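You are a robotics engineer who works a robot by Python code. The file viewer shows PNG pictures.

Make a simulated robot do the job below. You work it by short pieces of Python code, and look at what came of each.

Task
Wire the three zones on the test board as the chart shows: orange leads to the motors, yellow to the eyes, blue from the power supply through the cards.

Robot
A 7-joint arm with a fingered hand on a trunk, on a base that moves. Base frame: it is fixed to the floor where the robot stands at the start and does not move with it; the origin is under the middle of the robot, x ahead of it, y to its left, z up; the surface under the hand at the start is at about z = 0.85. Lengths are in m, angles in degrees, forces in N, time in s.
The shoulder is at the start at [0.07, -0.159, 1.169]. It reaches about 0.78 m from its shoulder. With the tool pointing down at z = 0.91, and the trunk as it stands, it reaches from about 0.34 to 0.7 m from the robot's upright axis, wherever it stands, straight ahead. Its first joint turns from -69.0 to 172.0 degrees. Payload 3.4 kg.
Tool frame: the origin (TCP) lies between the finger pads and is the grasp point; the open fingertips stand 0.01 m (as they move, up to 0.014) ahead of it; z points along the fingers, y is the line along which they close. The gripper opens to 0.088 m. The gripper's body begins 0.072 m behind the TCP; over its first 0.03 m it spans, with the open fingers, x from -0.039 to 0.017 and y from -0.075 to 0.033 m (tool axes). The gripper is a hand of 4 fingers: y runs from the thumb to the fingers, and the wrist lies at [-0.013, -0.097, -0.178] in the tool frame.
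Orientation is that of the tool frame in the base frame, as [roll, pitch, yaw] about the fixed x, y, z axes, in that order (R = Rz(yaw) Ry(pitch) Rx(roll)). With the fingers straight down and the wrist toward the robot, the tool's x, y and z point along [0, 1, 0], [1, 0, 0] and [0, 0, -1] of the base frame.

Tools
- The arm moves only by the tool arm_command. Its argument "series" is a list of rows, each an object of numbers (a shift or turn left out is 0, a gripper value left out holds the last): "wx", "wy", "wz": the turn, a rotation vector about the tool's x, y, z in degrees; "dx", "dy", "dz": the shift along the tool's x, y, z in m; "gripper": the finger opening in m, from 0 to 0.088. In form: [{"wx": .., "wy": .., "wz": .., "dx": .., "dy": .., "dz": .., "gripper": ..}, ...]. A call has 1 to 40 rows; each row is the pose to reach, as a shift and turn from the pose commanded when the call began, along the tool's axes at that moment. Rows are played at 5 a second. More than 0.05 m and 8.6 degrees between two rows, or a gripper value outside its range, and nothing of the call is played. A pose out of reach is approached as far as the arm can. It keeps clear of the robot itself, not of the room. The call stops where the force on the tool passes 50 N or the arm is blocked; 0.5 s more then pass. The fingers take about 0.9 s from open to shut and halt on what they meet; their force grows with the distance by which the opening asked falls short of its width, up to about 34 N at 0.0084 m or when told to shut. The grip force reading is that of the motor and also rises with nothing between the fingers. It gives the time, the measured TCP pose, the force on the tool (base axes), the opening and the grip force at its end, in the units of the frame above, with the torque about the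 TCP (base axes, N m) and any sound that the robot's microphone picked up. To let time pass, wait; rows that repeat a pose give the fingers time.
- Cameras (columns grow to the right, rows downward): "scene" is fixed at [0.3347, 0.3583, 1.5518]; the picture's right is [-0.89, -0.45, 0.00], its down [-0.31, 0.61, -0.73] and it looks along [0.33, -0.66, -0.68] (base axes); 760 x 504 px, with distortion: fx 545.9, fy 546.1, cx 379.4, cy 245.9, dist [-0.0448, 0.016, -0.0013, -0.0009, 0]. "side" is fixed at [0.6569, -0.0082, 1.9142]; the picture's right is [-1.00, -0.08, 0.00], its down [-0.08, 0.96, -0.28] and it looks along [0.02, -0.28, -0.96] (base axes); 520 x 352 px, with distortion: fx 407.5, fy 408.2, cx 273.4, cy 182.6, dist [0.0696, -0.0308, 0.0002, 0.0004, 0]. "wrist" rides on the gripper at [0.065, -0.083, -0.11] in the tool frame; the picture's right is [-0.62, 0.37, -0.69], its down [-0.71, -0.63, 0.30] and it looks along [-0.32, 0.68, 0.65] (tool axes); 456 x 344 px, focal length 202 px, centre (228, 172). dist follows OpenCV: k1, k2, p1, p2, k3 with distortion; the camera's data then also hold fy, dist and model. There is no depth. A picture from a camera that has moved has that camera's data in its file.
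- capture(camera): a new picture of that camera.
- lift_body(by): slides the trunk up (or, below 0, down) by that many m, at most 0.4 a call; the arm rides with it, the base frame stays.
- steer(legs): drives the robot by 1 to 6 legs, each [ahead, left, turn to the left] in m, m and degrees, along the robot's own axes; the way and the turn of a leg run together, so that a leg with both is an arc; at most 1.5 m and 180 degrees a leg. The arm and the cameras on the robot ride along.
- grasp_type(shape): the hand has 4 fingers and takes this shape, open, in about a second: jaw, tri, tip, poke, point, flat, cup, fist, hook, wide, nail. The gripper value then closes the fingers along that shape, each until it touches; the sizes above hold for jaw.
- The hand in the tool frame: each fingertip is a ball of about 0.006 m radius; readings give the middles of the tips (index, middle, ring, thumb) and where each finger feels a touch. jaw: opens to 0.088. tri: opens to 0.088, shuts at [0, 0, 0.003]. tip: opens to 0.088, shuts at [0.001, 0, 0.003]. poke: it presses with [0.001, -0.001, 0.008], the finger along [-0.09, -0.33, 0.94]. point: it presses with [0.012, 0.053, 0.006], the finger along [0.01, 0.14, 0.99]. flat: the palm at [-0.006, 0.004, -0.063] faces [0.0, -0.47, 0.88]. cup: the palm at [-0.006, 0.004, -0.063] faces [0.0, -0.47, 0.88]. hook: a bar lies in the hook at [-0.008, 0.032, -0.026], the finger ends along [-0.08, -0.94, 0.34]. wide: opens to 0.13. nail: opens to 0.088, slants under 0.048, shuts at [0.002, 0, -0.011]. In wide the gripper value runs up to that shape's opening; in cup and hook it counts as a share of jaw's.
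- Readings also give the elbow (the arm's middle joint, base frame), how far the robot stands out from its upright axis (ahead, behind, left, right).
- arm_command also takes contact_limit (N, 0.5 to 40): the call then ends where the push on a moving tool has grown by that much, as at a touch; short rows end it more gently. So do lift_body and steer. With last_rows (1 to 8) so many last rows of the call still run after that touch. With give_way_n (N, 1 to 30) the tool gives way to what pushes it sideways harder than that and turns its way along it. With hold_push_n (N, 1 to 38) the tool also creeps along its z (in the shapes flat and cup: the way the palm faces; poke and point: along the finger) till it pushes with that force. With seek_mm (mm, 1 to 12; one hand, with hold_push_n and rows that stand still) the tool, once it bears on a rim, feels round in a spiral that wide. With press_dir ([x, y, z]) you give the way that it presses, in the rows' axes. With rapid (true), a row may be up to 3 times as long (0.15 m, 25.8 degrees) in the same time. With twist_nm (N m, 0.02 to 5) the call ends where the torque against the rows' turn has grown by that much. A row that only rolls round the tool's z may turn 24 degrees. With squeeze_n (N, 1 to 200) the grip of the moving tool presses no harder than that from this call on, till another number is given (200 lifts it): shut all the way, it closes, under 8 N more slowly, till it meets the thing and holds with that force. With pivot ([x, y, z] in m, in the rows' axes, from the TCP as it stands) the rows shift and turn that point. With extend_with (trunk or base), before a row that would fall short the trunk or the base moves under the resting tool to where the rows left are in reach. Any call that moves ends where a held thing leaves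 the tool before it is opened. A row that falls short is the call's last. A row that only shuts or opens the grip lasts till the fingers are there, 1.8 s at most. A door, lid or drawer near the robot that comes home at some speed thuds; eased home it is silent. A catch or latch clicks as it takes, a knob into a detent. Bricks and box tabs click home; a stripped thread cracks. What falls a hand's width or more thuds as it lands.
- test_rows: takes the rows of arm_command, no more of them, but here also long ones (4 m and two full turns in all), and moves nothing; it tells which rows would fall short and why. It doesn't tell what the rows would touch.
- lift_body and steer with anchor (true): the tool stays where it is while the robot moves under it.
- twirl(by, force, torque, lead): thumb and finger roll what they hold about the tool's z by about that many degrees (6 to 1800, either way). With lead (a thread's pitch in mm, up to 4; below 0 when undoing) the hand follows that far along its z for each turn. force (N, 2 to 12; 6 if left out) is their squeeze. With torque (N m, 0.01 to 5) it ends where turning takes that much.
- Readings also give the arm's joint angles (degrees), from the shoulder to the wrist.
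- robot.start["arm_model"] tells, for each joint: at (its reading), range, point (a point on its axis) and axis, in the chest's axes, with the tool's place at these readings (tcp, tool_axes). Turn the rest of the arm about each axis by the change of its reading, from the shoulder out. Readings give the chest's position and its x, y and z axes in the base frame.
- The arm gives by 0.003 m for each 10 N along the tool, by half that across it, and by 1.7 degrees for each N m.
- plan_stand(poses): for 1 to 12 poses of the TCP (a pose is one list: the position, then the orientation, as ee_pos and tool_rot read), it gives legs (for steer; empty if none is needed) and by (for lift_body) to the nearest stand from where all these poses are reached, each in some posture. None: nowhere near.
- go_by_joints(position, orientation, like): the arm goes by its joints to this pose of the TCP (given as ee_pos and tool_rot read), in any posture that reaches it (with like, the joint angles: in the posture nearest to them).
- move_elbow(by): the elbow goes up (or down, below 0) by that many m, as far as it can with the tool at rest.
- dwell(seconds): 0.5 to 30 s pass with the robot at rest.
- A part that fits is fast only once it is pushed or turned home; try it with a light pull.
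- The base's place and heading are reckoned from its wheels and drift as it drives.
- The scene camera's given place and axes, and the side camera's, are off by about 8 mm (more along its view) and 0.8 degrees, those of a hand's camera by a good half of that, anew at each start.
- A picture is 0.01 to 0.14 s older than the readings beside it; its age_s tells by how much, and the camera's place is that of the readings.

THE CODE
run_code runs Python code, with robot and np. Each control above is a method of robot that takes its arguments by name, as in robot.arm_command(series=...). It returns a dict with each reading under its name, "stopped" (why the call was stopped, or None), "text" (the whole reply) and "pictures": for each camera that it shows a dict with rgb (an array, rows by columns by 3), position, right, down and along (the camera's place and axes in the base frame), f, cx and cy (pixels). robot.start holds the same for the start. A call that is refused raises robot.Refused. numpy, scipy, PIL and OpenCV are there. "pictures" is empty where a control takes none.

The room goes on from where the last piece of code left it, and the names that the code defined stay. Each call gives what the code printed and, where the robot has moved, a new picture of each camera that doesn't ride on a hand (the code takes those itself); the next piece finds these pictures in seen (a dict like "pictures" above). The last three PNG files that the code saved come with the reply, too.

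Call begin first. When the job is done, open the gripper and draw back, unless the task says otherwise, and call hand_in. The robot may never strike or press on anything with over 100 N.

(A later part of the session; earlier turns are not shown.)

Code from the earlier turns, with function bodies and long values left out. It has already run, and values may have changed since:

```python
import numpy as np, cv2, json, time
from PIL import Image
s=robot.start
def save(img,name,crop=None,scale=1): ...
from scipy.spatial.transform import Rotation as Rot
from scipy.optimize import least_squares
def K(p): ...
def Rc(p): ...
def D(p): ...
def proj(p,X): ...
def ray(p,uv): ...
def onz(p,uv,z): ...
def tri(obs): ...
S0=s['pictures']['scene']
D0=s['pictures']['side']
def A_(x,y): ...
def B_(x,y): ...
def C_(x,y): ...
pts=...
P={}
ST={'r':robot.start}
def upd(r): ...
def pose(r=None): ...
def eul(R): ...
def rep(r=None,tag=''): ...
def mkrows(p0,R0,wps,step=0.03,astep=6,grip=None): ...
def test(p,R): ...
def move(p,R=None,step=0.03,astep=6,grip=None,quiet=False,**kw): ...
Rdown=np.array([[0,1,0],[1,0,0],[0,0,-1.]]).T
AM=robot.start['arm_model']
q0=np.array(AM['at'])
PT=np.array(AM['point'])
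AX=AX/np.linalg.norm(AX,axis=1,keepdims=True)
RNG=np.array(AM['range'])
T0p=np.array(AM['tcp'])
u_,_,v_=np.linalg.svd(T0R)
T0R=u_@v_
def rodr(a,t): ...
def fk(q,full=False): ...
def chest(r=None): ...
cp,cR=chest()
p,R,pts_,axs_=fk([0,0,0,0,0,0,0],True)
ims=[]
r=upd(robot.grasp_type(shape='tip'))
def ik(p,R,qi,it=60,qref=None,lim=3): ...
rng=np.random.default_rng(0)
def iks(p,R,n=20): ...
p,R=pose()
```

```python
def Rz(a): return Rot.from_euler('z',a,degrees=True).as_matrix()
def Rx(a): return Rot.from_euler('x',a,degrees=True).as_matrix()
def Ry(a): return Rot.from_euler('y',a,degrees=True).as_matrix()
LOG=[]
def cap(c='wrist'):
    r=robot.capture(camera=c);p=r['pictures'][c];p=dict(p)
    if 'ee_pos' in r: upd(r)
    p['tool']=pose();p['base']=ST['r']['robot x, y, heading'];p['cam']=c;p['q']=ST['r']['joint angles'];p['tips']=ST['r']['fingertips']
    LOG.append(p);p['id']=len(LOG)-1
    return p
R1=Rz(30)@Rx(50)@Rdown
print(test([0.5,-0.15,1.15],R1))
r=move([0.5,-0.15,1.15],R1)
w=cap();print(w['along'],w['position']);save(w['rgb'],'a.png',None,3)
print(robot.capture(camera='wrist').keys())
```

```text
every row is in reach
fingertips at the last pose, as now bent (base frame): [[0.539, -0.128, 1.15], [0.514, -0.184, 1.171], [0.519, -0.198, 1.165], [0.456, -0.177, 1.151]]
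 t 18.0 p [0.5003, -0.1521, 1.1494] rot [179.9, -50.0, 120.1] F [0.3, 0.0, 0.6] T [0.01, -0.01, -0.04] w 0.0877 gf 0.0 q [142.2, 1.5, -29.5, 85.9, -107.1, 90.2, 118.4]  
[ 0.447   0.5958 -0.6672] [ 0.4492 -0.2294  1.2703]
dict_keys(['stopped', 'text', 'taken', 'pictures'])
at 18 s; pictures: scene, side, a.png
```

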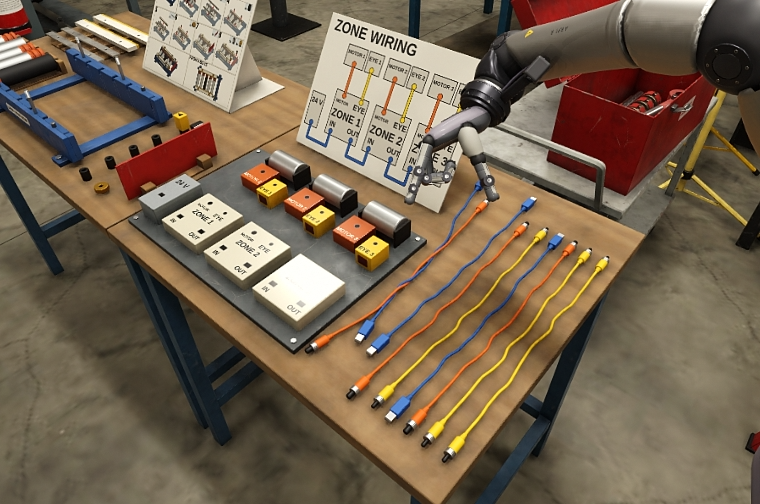

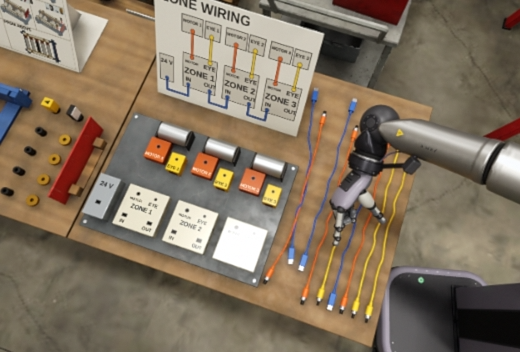

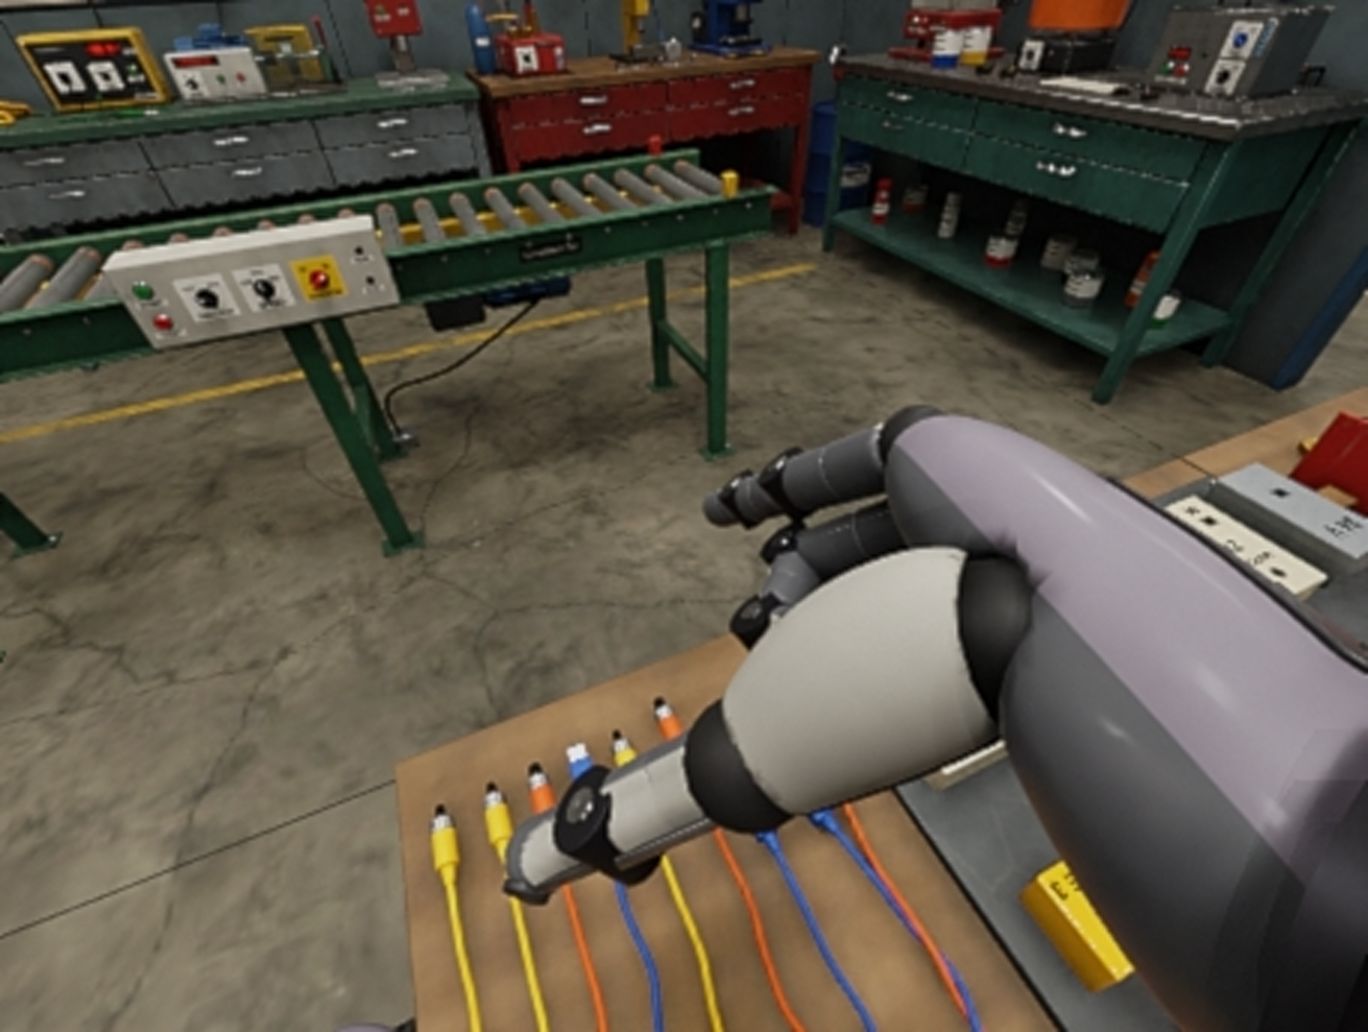

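```python
for uv in [(400,548),(715,452),(35,545),(0,660),(1100,402)]:
    print(onz(w,(uv[0]/3,uv[1]/3),0))
for uv in [(160,348),(400,300),(770,235)]:
    print([onz(w,(uv[0]/3,uv[1]/3),z)[:2] for z in (0.6,0.7)])
U=np.array([-np.cos(np.radians(14.2)),np.sin(np.radians(14.2)),0]);W=np.array([0,0,1.]);V=np.cross(W,U)
def Rpick(a,phi=45):
    a=np.array(a,float);a[2]=0;a/=np.linalg.norm(a);f=np.radians(phi)
    z=a*np.sin(f)-W*np.cos(f);y=np.cross(a,W);return np.array([np.cross(y,z),y,z]).T
def Rins(h,th=45):
    return Rpick(-np.array(h,float),-th)
views=[]
for p,R in [([0.55,-0.12,1.02],Rpick(-V,30)),([0.62,-0.2,1.0],Rpick(-V,0)),([0.6,-0.3,1.0],Rz(20)@Rpick(-V,10)),([0.45,-0.15,0.98],Rpick(-V,45)),([0.45,-0.4,1.0],Rpick(-V,0))]:
    print(test(p,R).split('\n')[0])
```

```text
[0.5552 1.3463 0.    ]
[1.5952 1.1003 0.    ]
[-0.3286  2.1071  0.    ]
[-0.3939  1.6104  0.    ]
[2.9194 0.3883 0.    ]
[array([0.2805, 1.7273]), array([0.3057, 1.4353])]
[array([0.853 , 1.6114]), array([0.7927, 1.3368])]
[array([2.0031, 1.2957]), array([1.7713, 1.0681])]
every row is in reach
every row is in reach
every row is in reach
every row is in reach
every row is in reach
at 18 s; pictures: scene, side
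```

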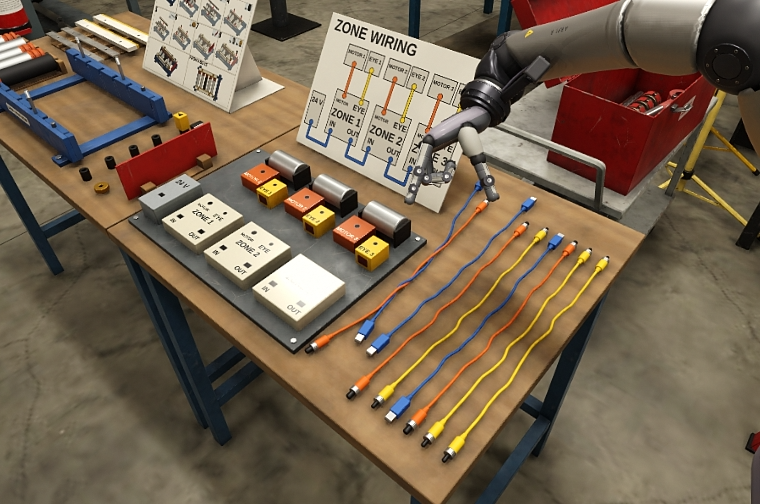

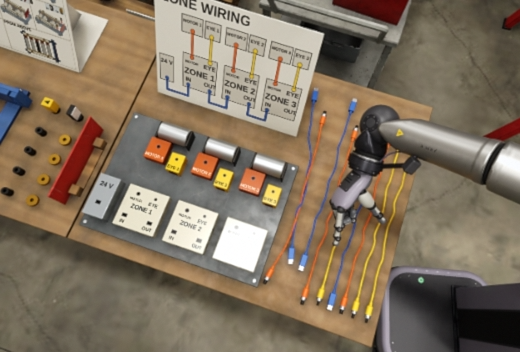

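```python
VS=[]
for p,R in [([0.55,-0.12,1.02],Rpick(-V,30)),([0.62,-0.2,0.98],Rpick(-V,0)),([0.6,-0.3,0.98],Rz(20)@Rpick(-V,10)),([0.50,-0.08,0.91],Rpick(-V,45)),([0.60,-0.15,0.92],Rpick(-V,30)),([0.42,-0.5,0.95],Rpick(-V,0))]:
    r=move(p,R,grip=0.04); VS.append(cap())
def grid(ims,name,n=2,scale=1.6):
    ims=[cv2.resize(np.ascontiguousarray(i),None,fx=scale,fy=scale,interpolation=cv2.INTER_CUBIC) for i in ims]
    while len(ims)%n: ims.append(np.zeros_like(ims[0]))
    Image.fromarray(np.vstack([np.hstack(ims[i:i+n]) for i in range(0,len(ims),n)])).save(name)
grid([v['rgb'] for v in VS],'a.png')
save(VS[3]['rgb'],'b.png',None,3);save(VS[4]['rgb'],'c.png',None,3)
```

```text
t 20.3 p [0.55, -0.1208, 1.0209] rot [179.9, -30.0, 75.9] F [0.3, -0.4, -0.4] T [-0.01, -0.01, 0.02] w 0.0399 gf 0.1 q [146.2, -11.0, -13.3, 113.6, -66.1, 31.9, 101.5]  
 t 22.2 p [0.6175, -0.2, 0.9811] rot [-179.8, -0.2, 75.7] F [0.7, 0.1, 0.1] T [0.0, 0.0, -0.04] w 0.0399 gf 0.1 q [129.0, -18.0, -24.9, 88.2, -112.1, 19.1, 140.5]  
 t 23.5 p [0.6025, -0.3003, 0.9802] rot [179.8, -9.6, 95.8] F [-0.5, -0.2, 0.1] T [0.01, 0.01, 0.01] w 0.0399 gf 0.1 q [130.2, 15.5, -18.4, 78.7, -120.4, 33.2, 108.2]  
 t 26.1 p [0.4988, -0.0805, 0.9106] rot [179.9, -45.0, 75.7] F [0.7, -0.1, -1.0] T [-0.01, -0.01, 0.0] w 0.0399 gf 0.1 q [126.9, 18.4, 4.5, 120.3, -34.7, 42.2, 48.3]  
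 t 27.6 p [0.6008, -0.1487, 0.9223] rot [-179.8, -30.1, 75.9] F [-0.3, 0.4, 0.5] T [-0.03, 0.02, -0.01] w 0.0399 gf 0.1 q [125.8, 20.6, 6.9, 95.5, -48.1, 12.5, 55.8]  
 t 31.2 p [0.4199, -0.4994, 0.9488] rot [-179.9, 0.0, 75.8] F [-0.4, 0.5, -0.7] T [-0.01, 0.0, 0.0] w 0.0399 gf 0.0 q [169.7, 52.1, -37.4, 99.1, -23.5, -9.3, -26.5]
at 31 s; pictures: scene, side, a.png, b.png, c.png
```

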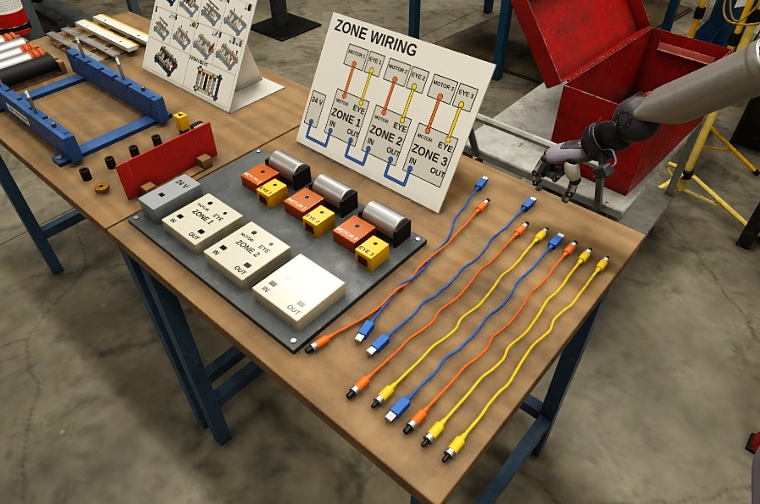

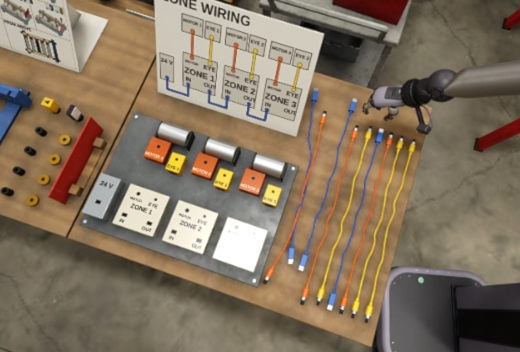

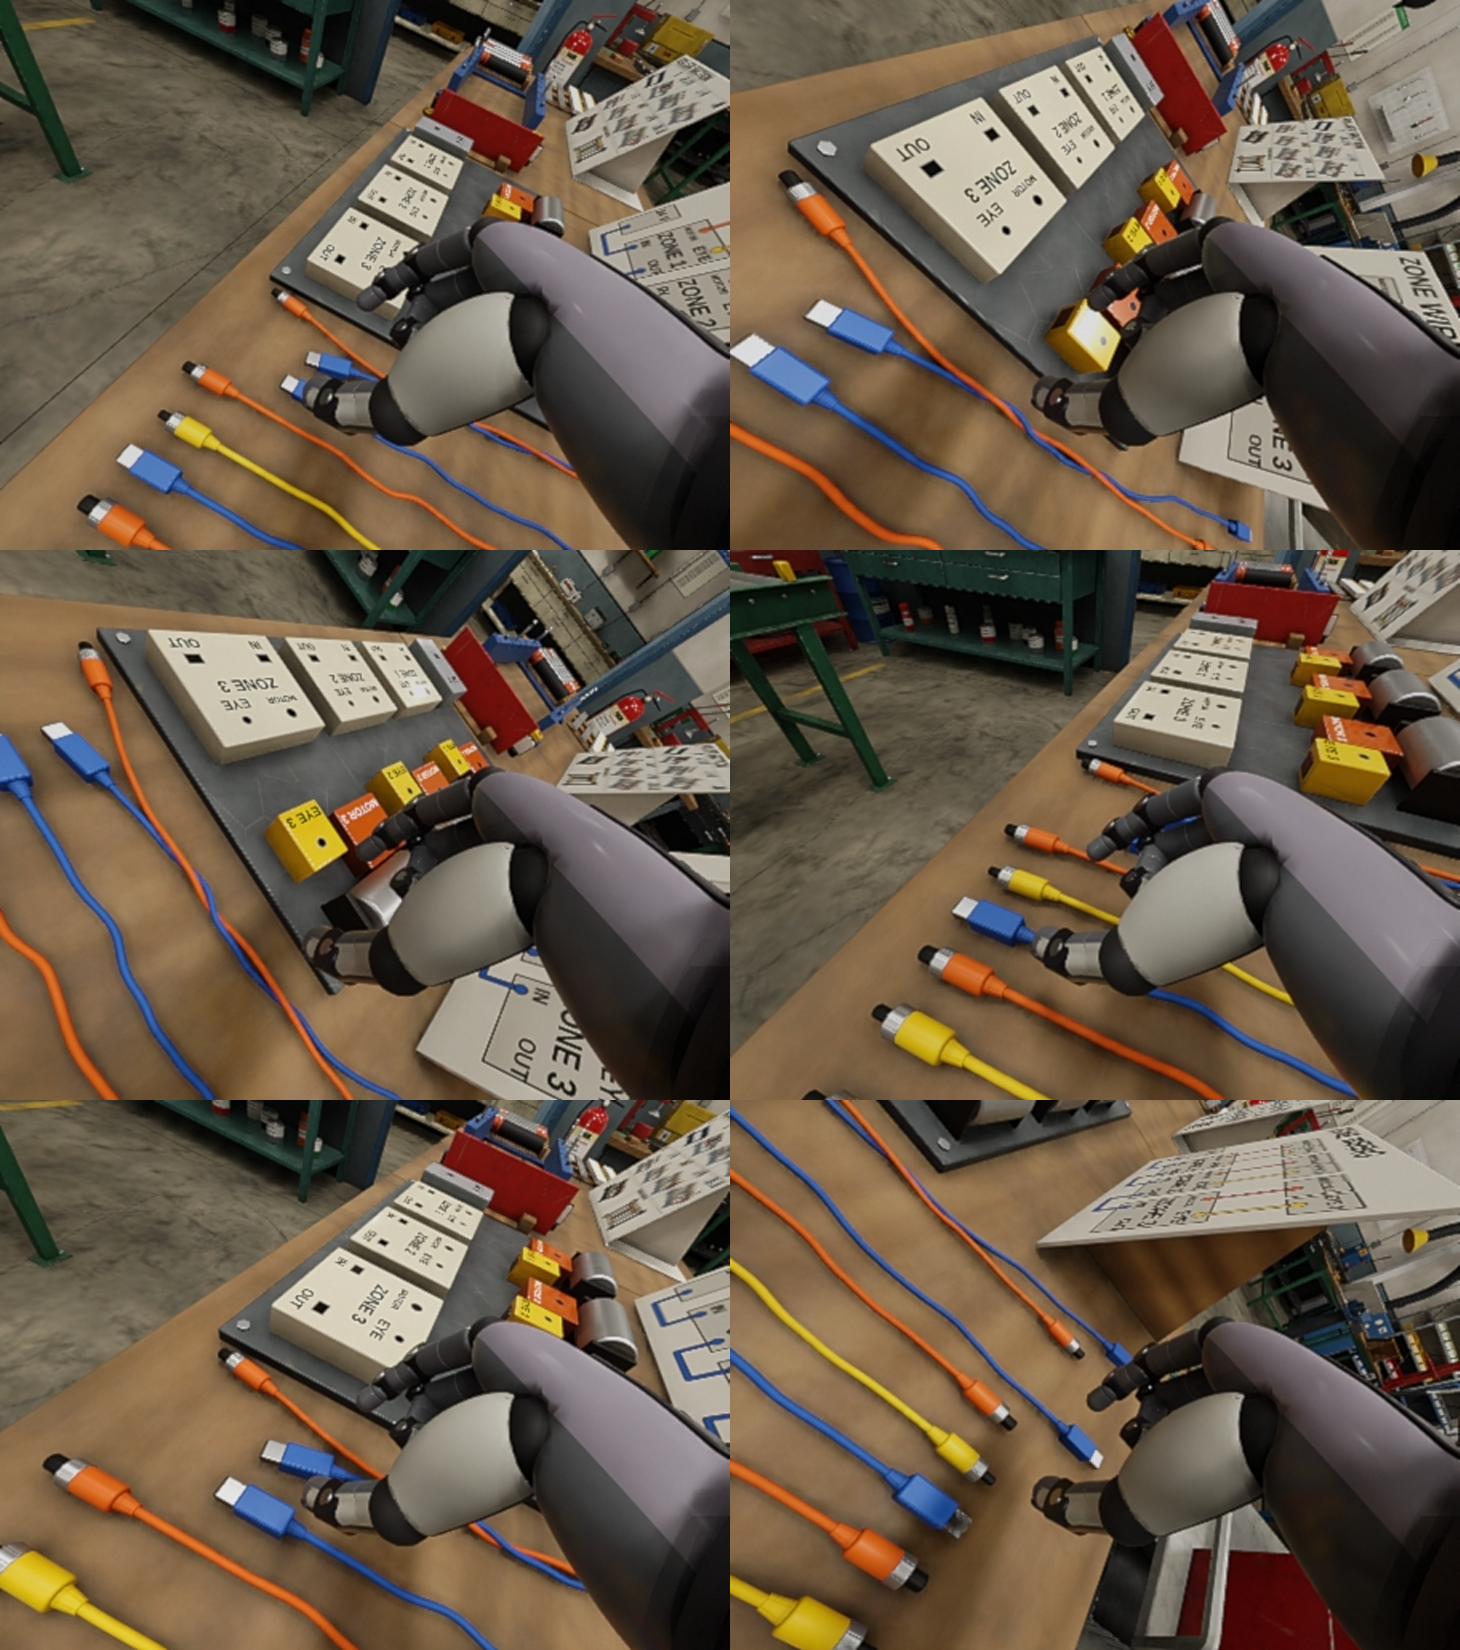

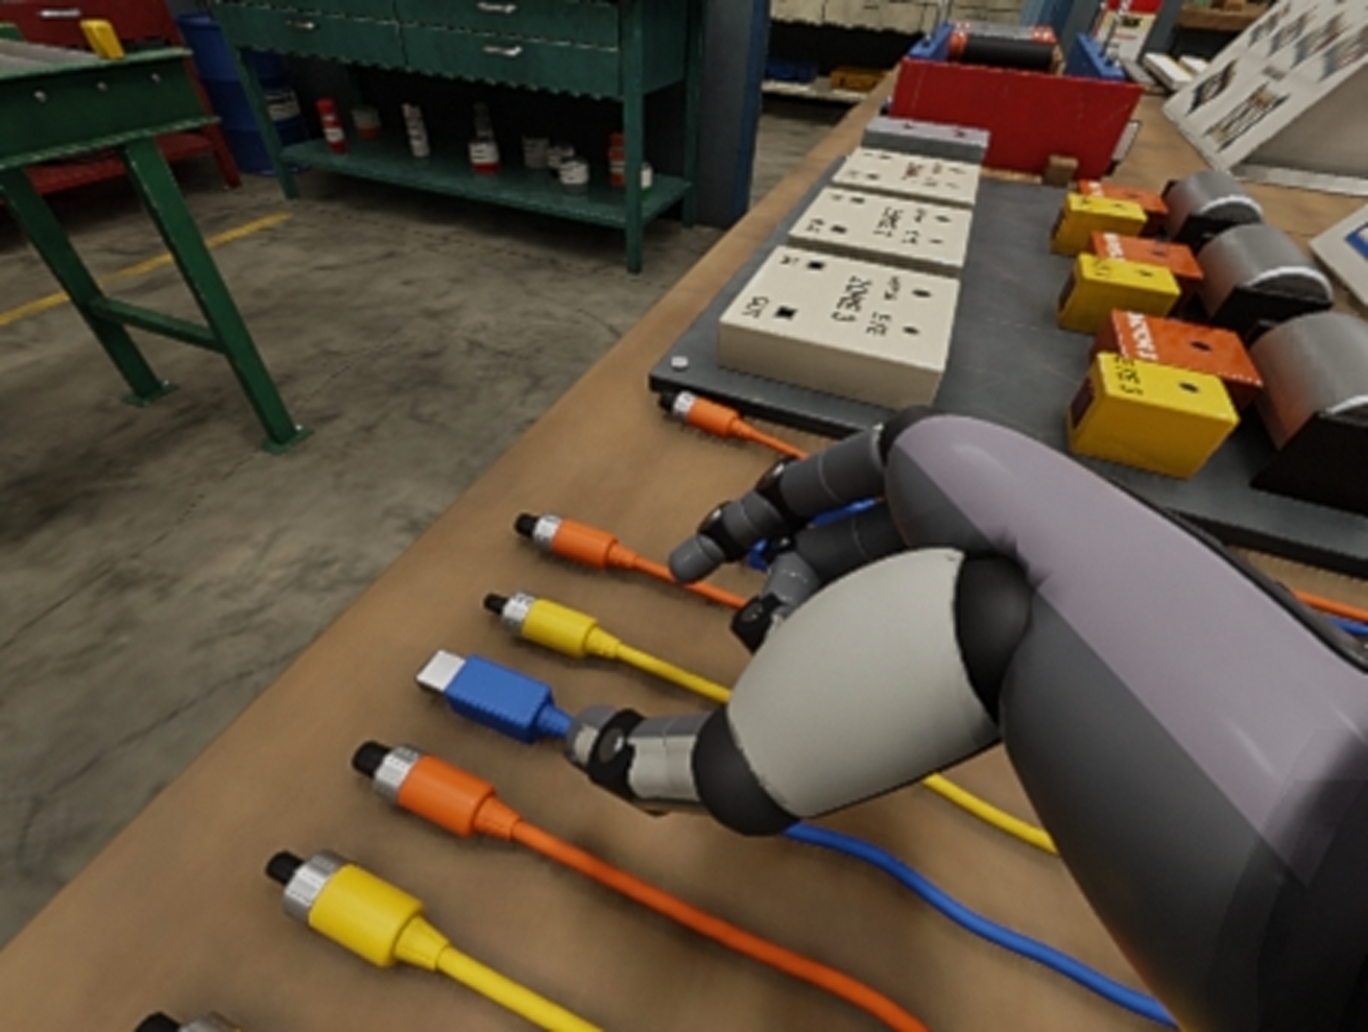

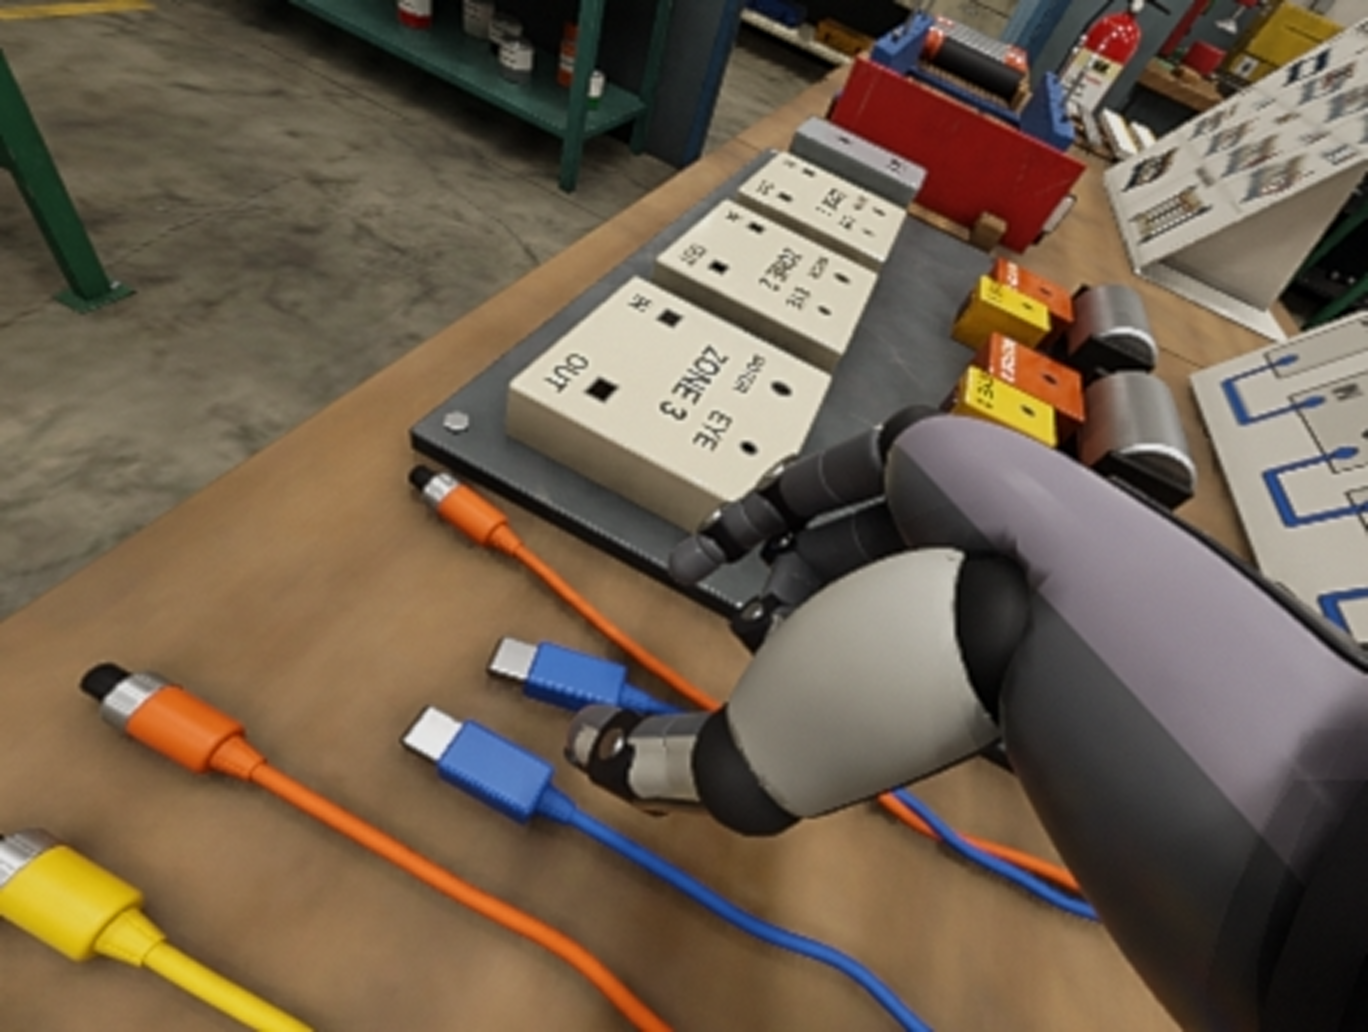

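```python
for k in 'MEIO': P['Z3'+k]=2*P['Z2'+k]-P['Z1'+k]
SOCK=['PS']+['Z%d%s'%(i,k) for i in (1,2,3) for k in 'MEIO']+['%s%d'%(k,i) for i in (1,2,3) for k in 'ME']
SCR=['sc1','sc2','sc3','sc4']
def ortho(p,c,half,res,e1=None,e2=None,interp=cv2.INTER_CUBIC):
    e1=U if e1 is None else e1; e2=V if e2 is None else e2
    hx,hy=(half,half) if np.isscalar(half) else half
    a=np.arange(-hx,hx+res/2,res);b=np.arange(hy,-hy-res/2,-res)
    A,B=np.meshgrid(a,b);X=c+A[...,None]*e1+B[...,None]*e2
    uv=proj(p,X.reshape(-1,3)).reshape(A.shape+(2,)).astype(np.float32)
    bad=((X-p['position'])@p['along'])<0.02;uv[bad]=-100
    return cv2.remap(np.ascontiguousarray(p['rgb']),uv[...,0],uv[...,1],interp),X
def blob(p,c,bright=False,half=0.016,res=0.0004,amin=15e-6,amax=220e-6):
    uv=proj(p,c);H,Wd=p['rgb'].shape[:2]
    if not(6<uv[0]<Wd-6 and 6<uv[1]<H-6) or (c-p['position'])@p['along']<0.03: return None
    if p.get('cam')=='wrist' and HM[int(uv[1]),int(uv[0])]: return None
    im,X=ortho(p,c,half,res,interp=cv2.INTER_LINEAR);g=im.max(2).astype(float)
    if bright: g=255-im.min(2).astype(float)
    bg=np.median(g);n=g.shape[0]//2;lo=np.percentile(g[n//2:-n//2,n//2:-n//2],2)
    if bg-lo<30: return None
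    m=(g<(bg+lo)/2).astype(np.uint8);nl,lab,st,cen=cv2.connectedComponentsWithStats(m)
    best=None
    for i in range(1,nl):
        x,y,w_,h_,ar=st[i]
        if x==0 or y==0 or x+w_==g.shape[1] or y+h_==g.shape[0]: continue
        if not amin<ar*res*res<amax or ar<0.55*w_*h_: continue
        d=np.hypot(cen[i][0]-n,cen[i][1]-n)
        if best is None or d<best[0]: best=(d,i)
    if best is None: return None
    i=best[1];mm=cv2.dilate((lab==i).astype(np.uint8),np.ones((5,5)))>0
    wt=np.clip((bg-g)/(bg-lo)-0.2,0,0.6)*mm
    Xc=(X*wt[...,None]).sum((0,1))/wt.sum()
    return dict(uv=proj(p,Xc),X=Xc,area=st[i][4]*res*res,w=st[i][2]*res,h=st[i][3]*res)
HM=np.zeros((344,456),np.uint8)
cv2.fillPoly(HM,[np.array([(182,228),(186,260),(225,280),(270,285),(335,255),(380,344),(456,344),(456,205),(380,155),(305,128),(250,150),(215,180),(218,200),(235,205),(235,228)])],1)
W0=dict(s['pictures']['wrist']);W0['cam']='wrist';W0['tool']=pose(s)
OBS=[]
for vi,v in enumerate(VS):
    for k in SOCK+SCR:
        b=blob(v,P[k],k in SCR,half=0.02)
        if b: OBS.append((v,k,b['uv']));print(vi,k,np.round((b['X']-P[k])*1000,1),round(b['w']*1000,1),round(b['h']*1000,1))
```

```text
0 Z1M [-3.7  4.   0. ] 10.0 7.2
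0 M1 [-7.6  9.8 -0. ] 9.6 6.8
1 Z1M [-3.   6.2  0. ] 9.6 9.6
1 Z3E [10.8  2.9  0. ] 7.2 7.2
1 Z3O [13.1 11.2 -0. ] 15.6 11.6
1 M1 [-6.1  8.5 -0. ] 9.6 7.2
1 E3 [ 5.8 -9.9 -0. ] 8.4 7.6
2 Z1I [6.6 5.5 0. ] 14.4 2.0
2 E3 [ 9.5  6.1 -0. ] 7.2 7.2
3 Z1E [10.1 -1.6  0. ] 16.8 11.6
3 Z3M [ 4.6  1.4 -0. ] 8.8 8.4
3 M3 [-3.4 -6.9 -0. ] 9.2 8.8
3 sc3 [ 2.3  1.8 -0. ] 19.2 10.8
4 Z1I [  9.  -17.3   0. ] 10.0 9.2
4 Z2M [-2.3  6.2  0. ] 8.8 8.8
4 M2 [-9.1  2.3 -0. ] 8.8 8.0
at 31 s; pictures: none, as the robot has not moved
```

```python
def G_(x,y,ox,oy,sc=1.6): return np.array([(x-ox+.5)/sc-.5,(y-oy+.5)/sc-.5])
man={1:({'Z3O':(931,168),'Z3I':(991,133),'Z3M':(1037,199),'Z3E':(1006,230),'sc3':(826,148),'Z2O':(1033,109),'Z2I':(1063,92),'E3':(1096,340)},730,0,1.6),
2:({'Z3O':(194,658),'Z3I':(263,658),'Z3M':(291,712),'Z3E':(247,719),'sc3':(124,637),'E3':(321,842),'Z2O':(313,658),'Z2I':(351,658)},0,550,1.6),
3:({'Z3O':(786,313),'Z3I':(816,265),'Z3M':(922,292),'Z3E':(911,330),'sc3':(679,362),'E3':(1188,387),'M3':(1200,345)},0,0,3),
4:({'Z3O':(601,389),'Z3I':(669,317),'Z3M':(780,388),'Z3E':(749,447),'sc3':(456,421),'Z2O':(718,267),'Z2I':(755,227),'Z2M':(842,277),'Z2E':(824,310),'E2':(1028,411),'M2':(1050,378)},0,0,3),
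0:({'Z3O':(340,259),'Z3I':(364,226),'sc3':(286,271)},0,0,1.6),5:({'sc4':(944,1142)},730,1100,1.6)}
OBS=[(VS[i],k,G_(*xy,ox,oy,sc)) for i,(d,ox,oy,sc) in man.items() for k,xy in d.items()]
S0=dict(S0);D0=dict(D0);S0['cam']='scene';D0['cam']='side'
FOBS=[(S0,k,np.array(pts[k][0])) for k in pts if k in SOCK+SCR]+[(D0,k,np.array(pts[k][1])) for k in pts if k in SOCK+SCR]
FOBS+=[(S0,'Z3I',np.array(A_(613,615))),(S0,'Z3O',np.array(A_(724,695))),(D0,'Z3M',np.array(C_(666,908)))]
CAL={'wrist':np.zeros(6),'scene':np.zeros(6),'side':np.zeros(6)}
def corr(p,c=None):
    if 'raw' in p: p=p['raw']
    c=CAL[p['cam']] if c is None else c
    R=Rc(p);u_,_,v_=np.linalg.svd(R);R=u_@v_
    o=dict(p);o['raw']=p;o['position']=p['position']+c[:3]@R
    R=Rot.from_rotvec(c[3:6]).as_matrix()@R;o['right'],o['down'],o['along']=R
    return o
def BA(OBS,P,keys):
    cams=['wrist','scene','side']
    x0=np.r_[np.concatenate([CAL[c] for c in cams]),np.concatenate([P[k] for k in keys])]
    byv={}
    for v,k,uv in OBS: byv.setdefault(id(v),[v,[],[]]);byv[id(v)][1].append(keys.index(k));byv[id(v)][2].append(uv)
    def f(x,split=False):
        X=x[18:].reshape(-1,3);res=[]
        for v,ki,uv in byv.values():
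            i=cams.index(v['cam']);res.append((np.atleast_2d(proj(corr(v,x[6*i:6*i+6]),X[ki]))-np.array(uv)).ravel()/0.4)
        if split: return res
        res+= [x[:3]/0.005,x[3:6]/0.009,x[6:9]/0.01,x[9:12]/0.014,x[12:15]/0.01,x[15:18]/0.014]
        return np.concatenate(res)
    o=least_squares(f,x0,loss='soft_l1',x_scale=0.01)
    for i,c in enumerate(cams): CAL[c]=o.x[6*i:6*i+6]
    for i,k in enumerate(keys): P[k]=o.x[18+3*i:21+3*i]
    print('rms px',[round(float(np.sqrt((r_**2).mean())*0.4),2) for r_ in f(o.x,True)])
    cov=np.linalg.inv(o.jac.T@o.jac);print(CAL);print('sd',np.sqrt(np.diag(cov))[:6])
keys=SOCK+SCR
BA(OBS+FOBS,P,keys)
def blob(p,c,bright=False,half=0.013,res=0.0004,amin=15e-6,amax=260e-6):
    uv=proj(p,c);H,Wd=p['rgb'].shape[:2]
    if not(6<uv[0]<Wd-6 and 6<uv[1]<H-6) or (c-p['position'])@p['along']<0.03: return None
    if p.get('cam')=='wrist' and HM[int(uv[1]),int(uv[0])]: return None
    im,X=ortho(p,c,half,res,interp=cv2.INTER_LINEAR);g=im.max(2).astype(float)
    if bright: g=255-im.min(2).astype(float)
    bg=np.median(g);n=g.shape[0]//2;lo=np.percentile(g[n//3:-n//3,n//3:-n//3],2)
    if bg-lo<30: return None
    m=(g<(bg+lo)/2).astype(np.uint8);nl,lab,st,cen=cv2.connectedComponentsWithStats(m)
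    best=None
    for i in range(1,nl):
        x,y,w_,h_,ar=st[i]
        if x==0 or y==0 or x+w_==g.shape[1] or y+h_==g.shape[0]: continue
        if not amin<ar*res*res<amax or ar<0.6*w_*h_ or max(w_,h_)>1.8*min(w_,h_): continue
        d=np.hypot(cen[i][0]-n,cen[i][1]-n)
        if best is None or d<best[0]: best=(d,i)
    if best is None: return None
    i=best[1];mm=cv2.dilate((lab==i).astype(np.uint8),np.ones((5,5)))>0
    wt=np.clip((bg-g)/(bg-lo)-0.2,0,0.6)*mm
    Xc=(X*wt[...,None]).sum((0,1))/wt.sum()
    return dict(uv=proj(p,Xc),X=Xc,area=st[i][4]*res*res,w=st[i][2]*res,h=st[i][3]*res)
OBS=[]
for vi,v in enumerate(VS):
    for k in keys:
        b=blob(corr(v),P[k],k in SCR)
        if b and np.linalg.norm(b['X']-P[k])<0.005 and np.linalg.norm(P[k]-v['position'])<0.5: OBS.append((v,k,b['uv']))
print(len(OBS))
BA(OBS+FOBS,P,keys)
for k in keys: print(k,P[k],np.array([U,V,W])@(P[k]-P['sc3']))
```

```text
rms px [1.08, 0.27, 0.24, 0.21, 0.53, 0.19, 0.11, 0.12]
{'wrist': array([ 0.0031, -0.0036,  0.0087,  0.0058,  0.0106, -0.0019]), 'scene': array([-0.0044, -0.0109,  0.0149,  0.0034,  0.0017, -0.0078]), 'side': array([-0.0019,  0.002 , -0.    ,  0.0004, -0.0075,  0.0027])}
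sd [0.0011 0.0018 0.0014 0.0038 0.0035 0.0034]
54
rms px [0.43, 0.2, 0.09, 0.23, 0.19, 0.29, 0.12, 0.14]
{'wrist': array([ 0.0028, -0.0045,  0.0077,  0.0087,  0.0078, -0.0014]), 'scene': array([-0.006 , -0.014 ,  0.0123,  0.0057, -0.0009, -0.007 ]), 'side': array([-0.0025,  0.0003, -0.002 ,  0.0013, -0.0087,  0.0018])}
sd [0.0011 0.0017 0.0012 0.0029 0.0031 0.0036]
PS [ 1.1112 -0.2208  0.9034] [-0.4343  0.0564  0.0357]
Z1M [ 1.0196 -0.252   0.8919] [-0.3531  0.1092  0.0242]
Z1E [ 0.9731 -0.2398  0.8926] [-0.3051  0.1088  0.0249]
Z1I [ 1.0445 -0.1942  0.8925] [-0.363   0.047   0.0248]
Z1O [ 0.9791 -0.1777  0.8927] [-0.2956  0.0471  0.0251]
Z2M [ 0.8892 -0.2179  0.8931] [-0.2183  0.1082  0.0255]
Z2E [ 0.843  -0.2061  0.8934] [-0.1706  0.108   0.0257]
Z2I [ 0.915  -0.1609  0.8927] [-0.2294  0.0465  0.0251]
Z2O [ 0.8491 -0.1441  0.893 ] [-0.1613  0.0464  0.0254]
Z3M [ 0.7593 -0.1847  0.8936] [-0.0843  0.1078  0.026 ]
Z3E [ 0.7139 -0.1729  0.8932] [-0.0373  0.1075  0.0256]
Z3I [ 0.7844 -0.1276  0.8934] [-0.0945  0.0463  0.0257]
Z3O [ 0.7195 -0.1108  0.8932] [-0.0275  0.0459  0.0255]
M1 [ 0.9892 -0.385   0.8914] [-0.3563  0.2456  0.0238]
E1 [ 0.9335 -0.35    0.899 ] [-0.2937  0.2254  0.0314]
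M2 [ 0.8586 -0.3504  0.8931] [-0.2212  0.2441  0.0254]
E2 [ 0.8035 -0.3167  0.8998] [-0.1595  0.225   0.0322]
M3 [ 0.7285 -0.3168  0.8941] [-0.0868  0.2434  0.0264]
E3 [ 0.6748 -0.284   0.8993] [-0.0267  0.2248  0.0316]
sc1 [ 1.074  -0.479   0.8616] [-0.4615  0.3159 -0.006 ]
sc2 [ 1.1513 -0.1749  0.8643] [-0.4619  0.0022 -0.0034]
sc3 [ 0.7041 -0.0595  0.8676] [0. 0. 0.]
sc4 [ 0.6247 -0.3617  0.8654] [ 0.0028  0.3124 -0.0023]
at 31 s; pictures: none, as the robot has not moved
```

```python
O=P['sc3'].copy();O[2]=0
def T(u,v,z): return O+u*U+v*V+z*W
def tuv(X): return np.array([U,V,W])@(np.array(X)-O)
def best_ik(p,R,base,n=12,zc=1.169):
    Rb=Rz(base[2]);pc=Rb.T@(np.array(p)-[base[0],base[1],zc]);sol=iks(pc,Rb.T@R,n)
    out=[]
    for q in sol:
        m=np.minimum(q-RNG[:,0],RNG[:,1]-q).min();el=fk(q,True)[2][3]
        if el[1]<-0.14 and q[1]>0 and el[0]>-0.15: out.append((m,q,el))
    return max(out,key=lambda t:t[0]) if out else None
def stand(u,v,dh=0):
    X=T(u,v,0);return [X[0],X[1],np.degrees(np.arctan2(V[1],V[0]))+dh]
tasks={'pickY3':(T(0.29,0.03,0.865),Rpick(-V)),'pickO2':(T(0.13,0.02,0.865),Rpick(-V)),'liftO2':(T(0.13,0.2,1.38),Rins(V)),
'M1':(P['M1']+0.03*W,Rins(V)),'Z1M':(P['Z1M']+0.03*W,Rins(V)),'PS':(P['PS']+0.03*W,Rins(V)),'M3':(P['M3']+0.03*W,Rins(V)),'Z3I':(P['Z3I']+0.03*W,Rins(V)),
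'p2+u':(T(-0.06,0.08,0.90),Rpick(U)),'p2-v':(T(-0.2,0.05,0.90),Rpick(-V)),'p2-u':(T(-0.3,0.17,0.87),Rpick(-U))}
for st_ in [(-0.3,-0.36,0),(-0.1,-0.34,0),(0.05,-0.34,0),(0.1,-0.34,40)]:
    print(st_)
    for k,(p,R) in tasks.items():
        b=best_ik(p,R,stand(*st_));print('  ',k,None if b is None else (round(b[0]),np.round(b[1]),np.round(b[2],2)))
```

```text
(-0.3, -0.36, 0)
   pickY3 None
   pickO2 None
   liftO2 None
   M1 (32, array([ 67.,  30., 100.,  89.,  55.,  34., 140.]), array([ 0.31, -0.27, -0.09]))
   Z1M (21, array([126.,   8.,  28., 123., -17.,  36., -88.]), array([ 0.31, -0.18,  0.14]))
   PS (11, array([ 42.,  22., 111., 124.,  17.,  67., 161.]), array([ 0.26, -0.24, -0.19]))
   M3 (46, array([  94.,   61.,   63.,   86.,  -31.,  -24., -126.]), array([ 0.23, -0.39,  0.  ]))
   Z3I (12, array([ 89., 100.,  66., 132., -76., -19., -96.]), array([ 0.05, -0.44, -0.01]))
   p2+u (23, array([ 108.,    4.,   15.,   73.,  -43.,  -92., -134.]), array([ 0.34, -0.17,  0.06]))
   p2-v (32, array([ 90.,  37.,  58.,  70., -24., -83., -62.]), array([ 0.31, -0.3 , -0.01]))
   p2-u (43, array([ 94.,  41.,  50., 101., -11.,  15., -14.]), array([ 0.3 , -0.32, -0.  ]))
(-0.1, -0.34, 0)
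   pickY3 None
   pickO2 (31, array([100.,  45.,  30.,  73., -15., -84., -85.]), array([ 0.28, -0.34,  0.01]))
   liftO2 (31, array([133.,  50.,  93.,  61., 125.,  84.,  99.]), array([ 0.22, -0.35,  0.14]))
   M1 None
   Z1M None
   PS None
   M3 (38, array([ 60.,  43., 109.,  99.,  60.,  36., 131.]), array([ 0.27, -0.33, -0.1 ]))
   Z3I None
   p2+u None
   p2-v (39, array([ 78.,  16.,  80.,  68., -37., -71., -39.]), array([ 0.34, -0.21, -0.06]))
   p2-u (38, array([ 69.,  15.,  82.,  89.,  19.,  37., -56.]), array([ 0.33, -0.2 , -0.1 ]))
(0.05, -0.34, 0)
   pickY3 (29, array([103.,  35.,  14.,  68.,  -0., -86., -95.]), array([ 0.3 , -0.31,  0.03]))
   pickO2 (45, array([ 93.,  37.,  48.,  83., -19., -70., -66.]), array([ 0.31, -0.31, -0.  ]))
   liftO2 (22, array([148.,  37.,  67.,  73., 140.,  62., 110.]), array([ 0.2 , -0.31,  0.2 ]))
   M1 None
   Z1M None
   PS None
   M3 (31, array([ 105.,    8.,   50.,   86.,   21.,   16., -138.]), array([ 0.35, -0.17,  0.05]))
   Z3I (17, array([  90.,   18.,   66.,  127.,   15.,   59., -147.]), array([ 0.34, -0.22, -0.01]))
   p2+u None
   p2-v None
   p2-u None
(0.1, -0.34, 40)
   pickY3 (36, array([ 130.,   58.,  -44.,   88.,   21.,  -79., -121.]), array([ 0.18, -0.4 ,  0.07]))
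   pickO2 (39, array([ 90.,  97.,  53., 105., -37., -65., -57.]), array([ 0.06, -0.44, -0.02]))
   liftO2 (19, array([-24., 104., -93.,  91., -82., -96., -46.]), array([ 0.11, -0.42,  0.09]))
   M1 (3, array([  89.,    7.,   62.,   46.,   54.,   29., -169.]), array([ 0.35, -0.17, -0.02]))
   Z1M (28, array([  99.,    5.,   55.,   78.,   39.,   48., -136.]), array([ 0.35, -0.16,  0.03]))
   PS None
   M3 (33, array([131.,  31.,   7., 111., -12.,  31., -85.]), array([ 0.27, -0.3 ,  0.14]))
   Z3I None
   p2+u (10, array([  98.,    4.,   20.,   52.,  -15., -105., -110.]), array([ 0.35, -0.16,  0.01]))
   p2-v (62, array([ 86.,  39.,  67.,  75., -21., -50., -37.]), array([ 0.3 , -0.31, -0.03]))
   p2-u (50, array([ 62.,  31.,  97.,  83.,  13.,  51., -46.]), array([ 0.3 , -0.28, -0.12]))
at 31 s; pictures: none, as the robot has not moved
```

```python
r=move([0.42,-0.38,1.18],Rdown)
r=upd(robot.steer(legs=[[0,0.5,0],[1.03,-0.06,0],[0,0,-104.2]]));rep(r);print(r['robot x, y, heading'],r['stands out'])
def goto(u,v,dh=0,**kw):
    x,y,h=ST['r']['robot x, y, heading'];t=stand(u,v,dh)
    d=Rz(-h)@np.array([t[0]-x,t[1]-y,0]);turn=(t[2]-h+180)%360-180
    legs=[]
    if np.hypot(d[0],d[1])>0.004: legs.append([float(d[0]),float(d[1]),0])
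    if abs(turn)>0.8: legs.append([0,0,float(turn)])
    if not legs: return ST['r']
    r=upd(robot.steer(legs=legs,**kw));print('base',r['robot x, y, heading'],r['stopped']);return r
```

```text
t 33.5 p [0.4214, -0.3799, 1.1778] rot [179.9, -0.2, 90.1] F [-0.2, -0.3, 0.3] T [-0.01, -0.02, 0.02] w 0.0399 gf 0.2 q [169.7, -0.3, -47.3, 105.7, 46.3, -48.6, -70.8]  
 t 45.8 p [0.5626, 0.105, 1.1777] rot [179.8, -0.1, -13.0] F [-0.9, 0.9, 0.6] T [0.01, -0.03, -0.01] w 0.0399 gf 0.0 q [169.8, -0.3, -47.2, 105.7, 46.3, -48.6, -70.7]  
[1.0264, 0.432, -103.2] [0.465, 0.25, 0.248, 0.443]
at 46 s; pictures: scene, side
```

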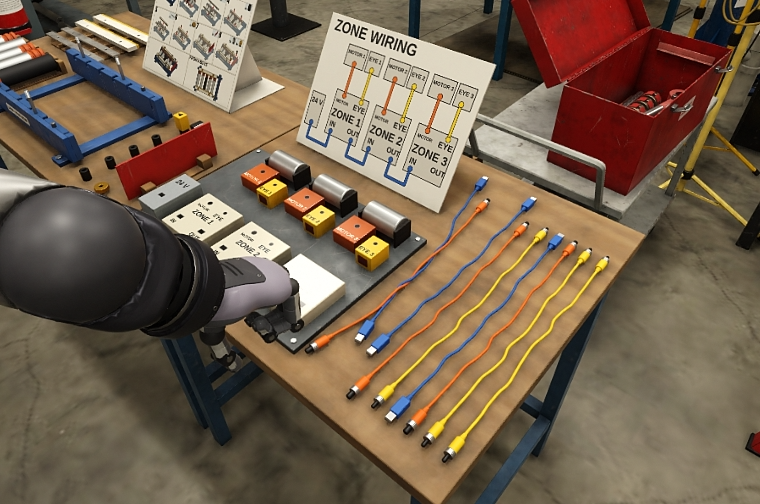

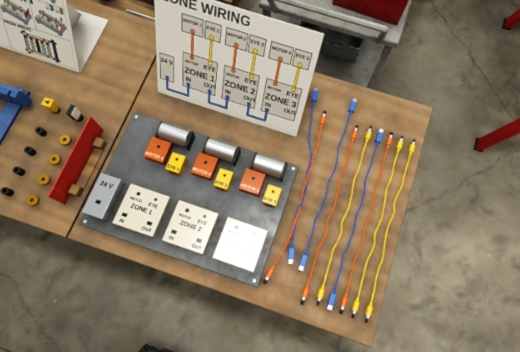

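```python
goto(-0.24,-0.38)
def hdir(a): return Rz(a)@V   # a>0: turned to the left
print(test(T(-0.1,0.08,1.08),Rins(V,20)))
r=move(T(-0.1,0.08,1.08),Rins(V,20));print(r['elbow'])
w=cap();save(w['rgb'],'a.png',None,3)
```

```text
base [1.0354, 0.2519, -103.9] None
every row is in reach
fingertips at the last pose, as now bent (base frame): [[0.806, -0.17, 1.077], [0.779, -0.155, 1.12], [0.774, -0.165, 1.13], [0.755, -0.157, 1.078]]
 t 51.7 p [0.7807, -0.1629, 1.0822] rot [-179.9, 19.9, 76.0] F [0.3, -0.7, -0.1] T [0.02, 0.02, 0.0] w 0.0399 gf 0.1 q [159.2, -4.9, -18.2, 112.7, 63.1, -61.1, -150.7]  
[0.8478, 0.0995, 1.422]
at 52 s; pictures: scene, side, a.png
```

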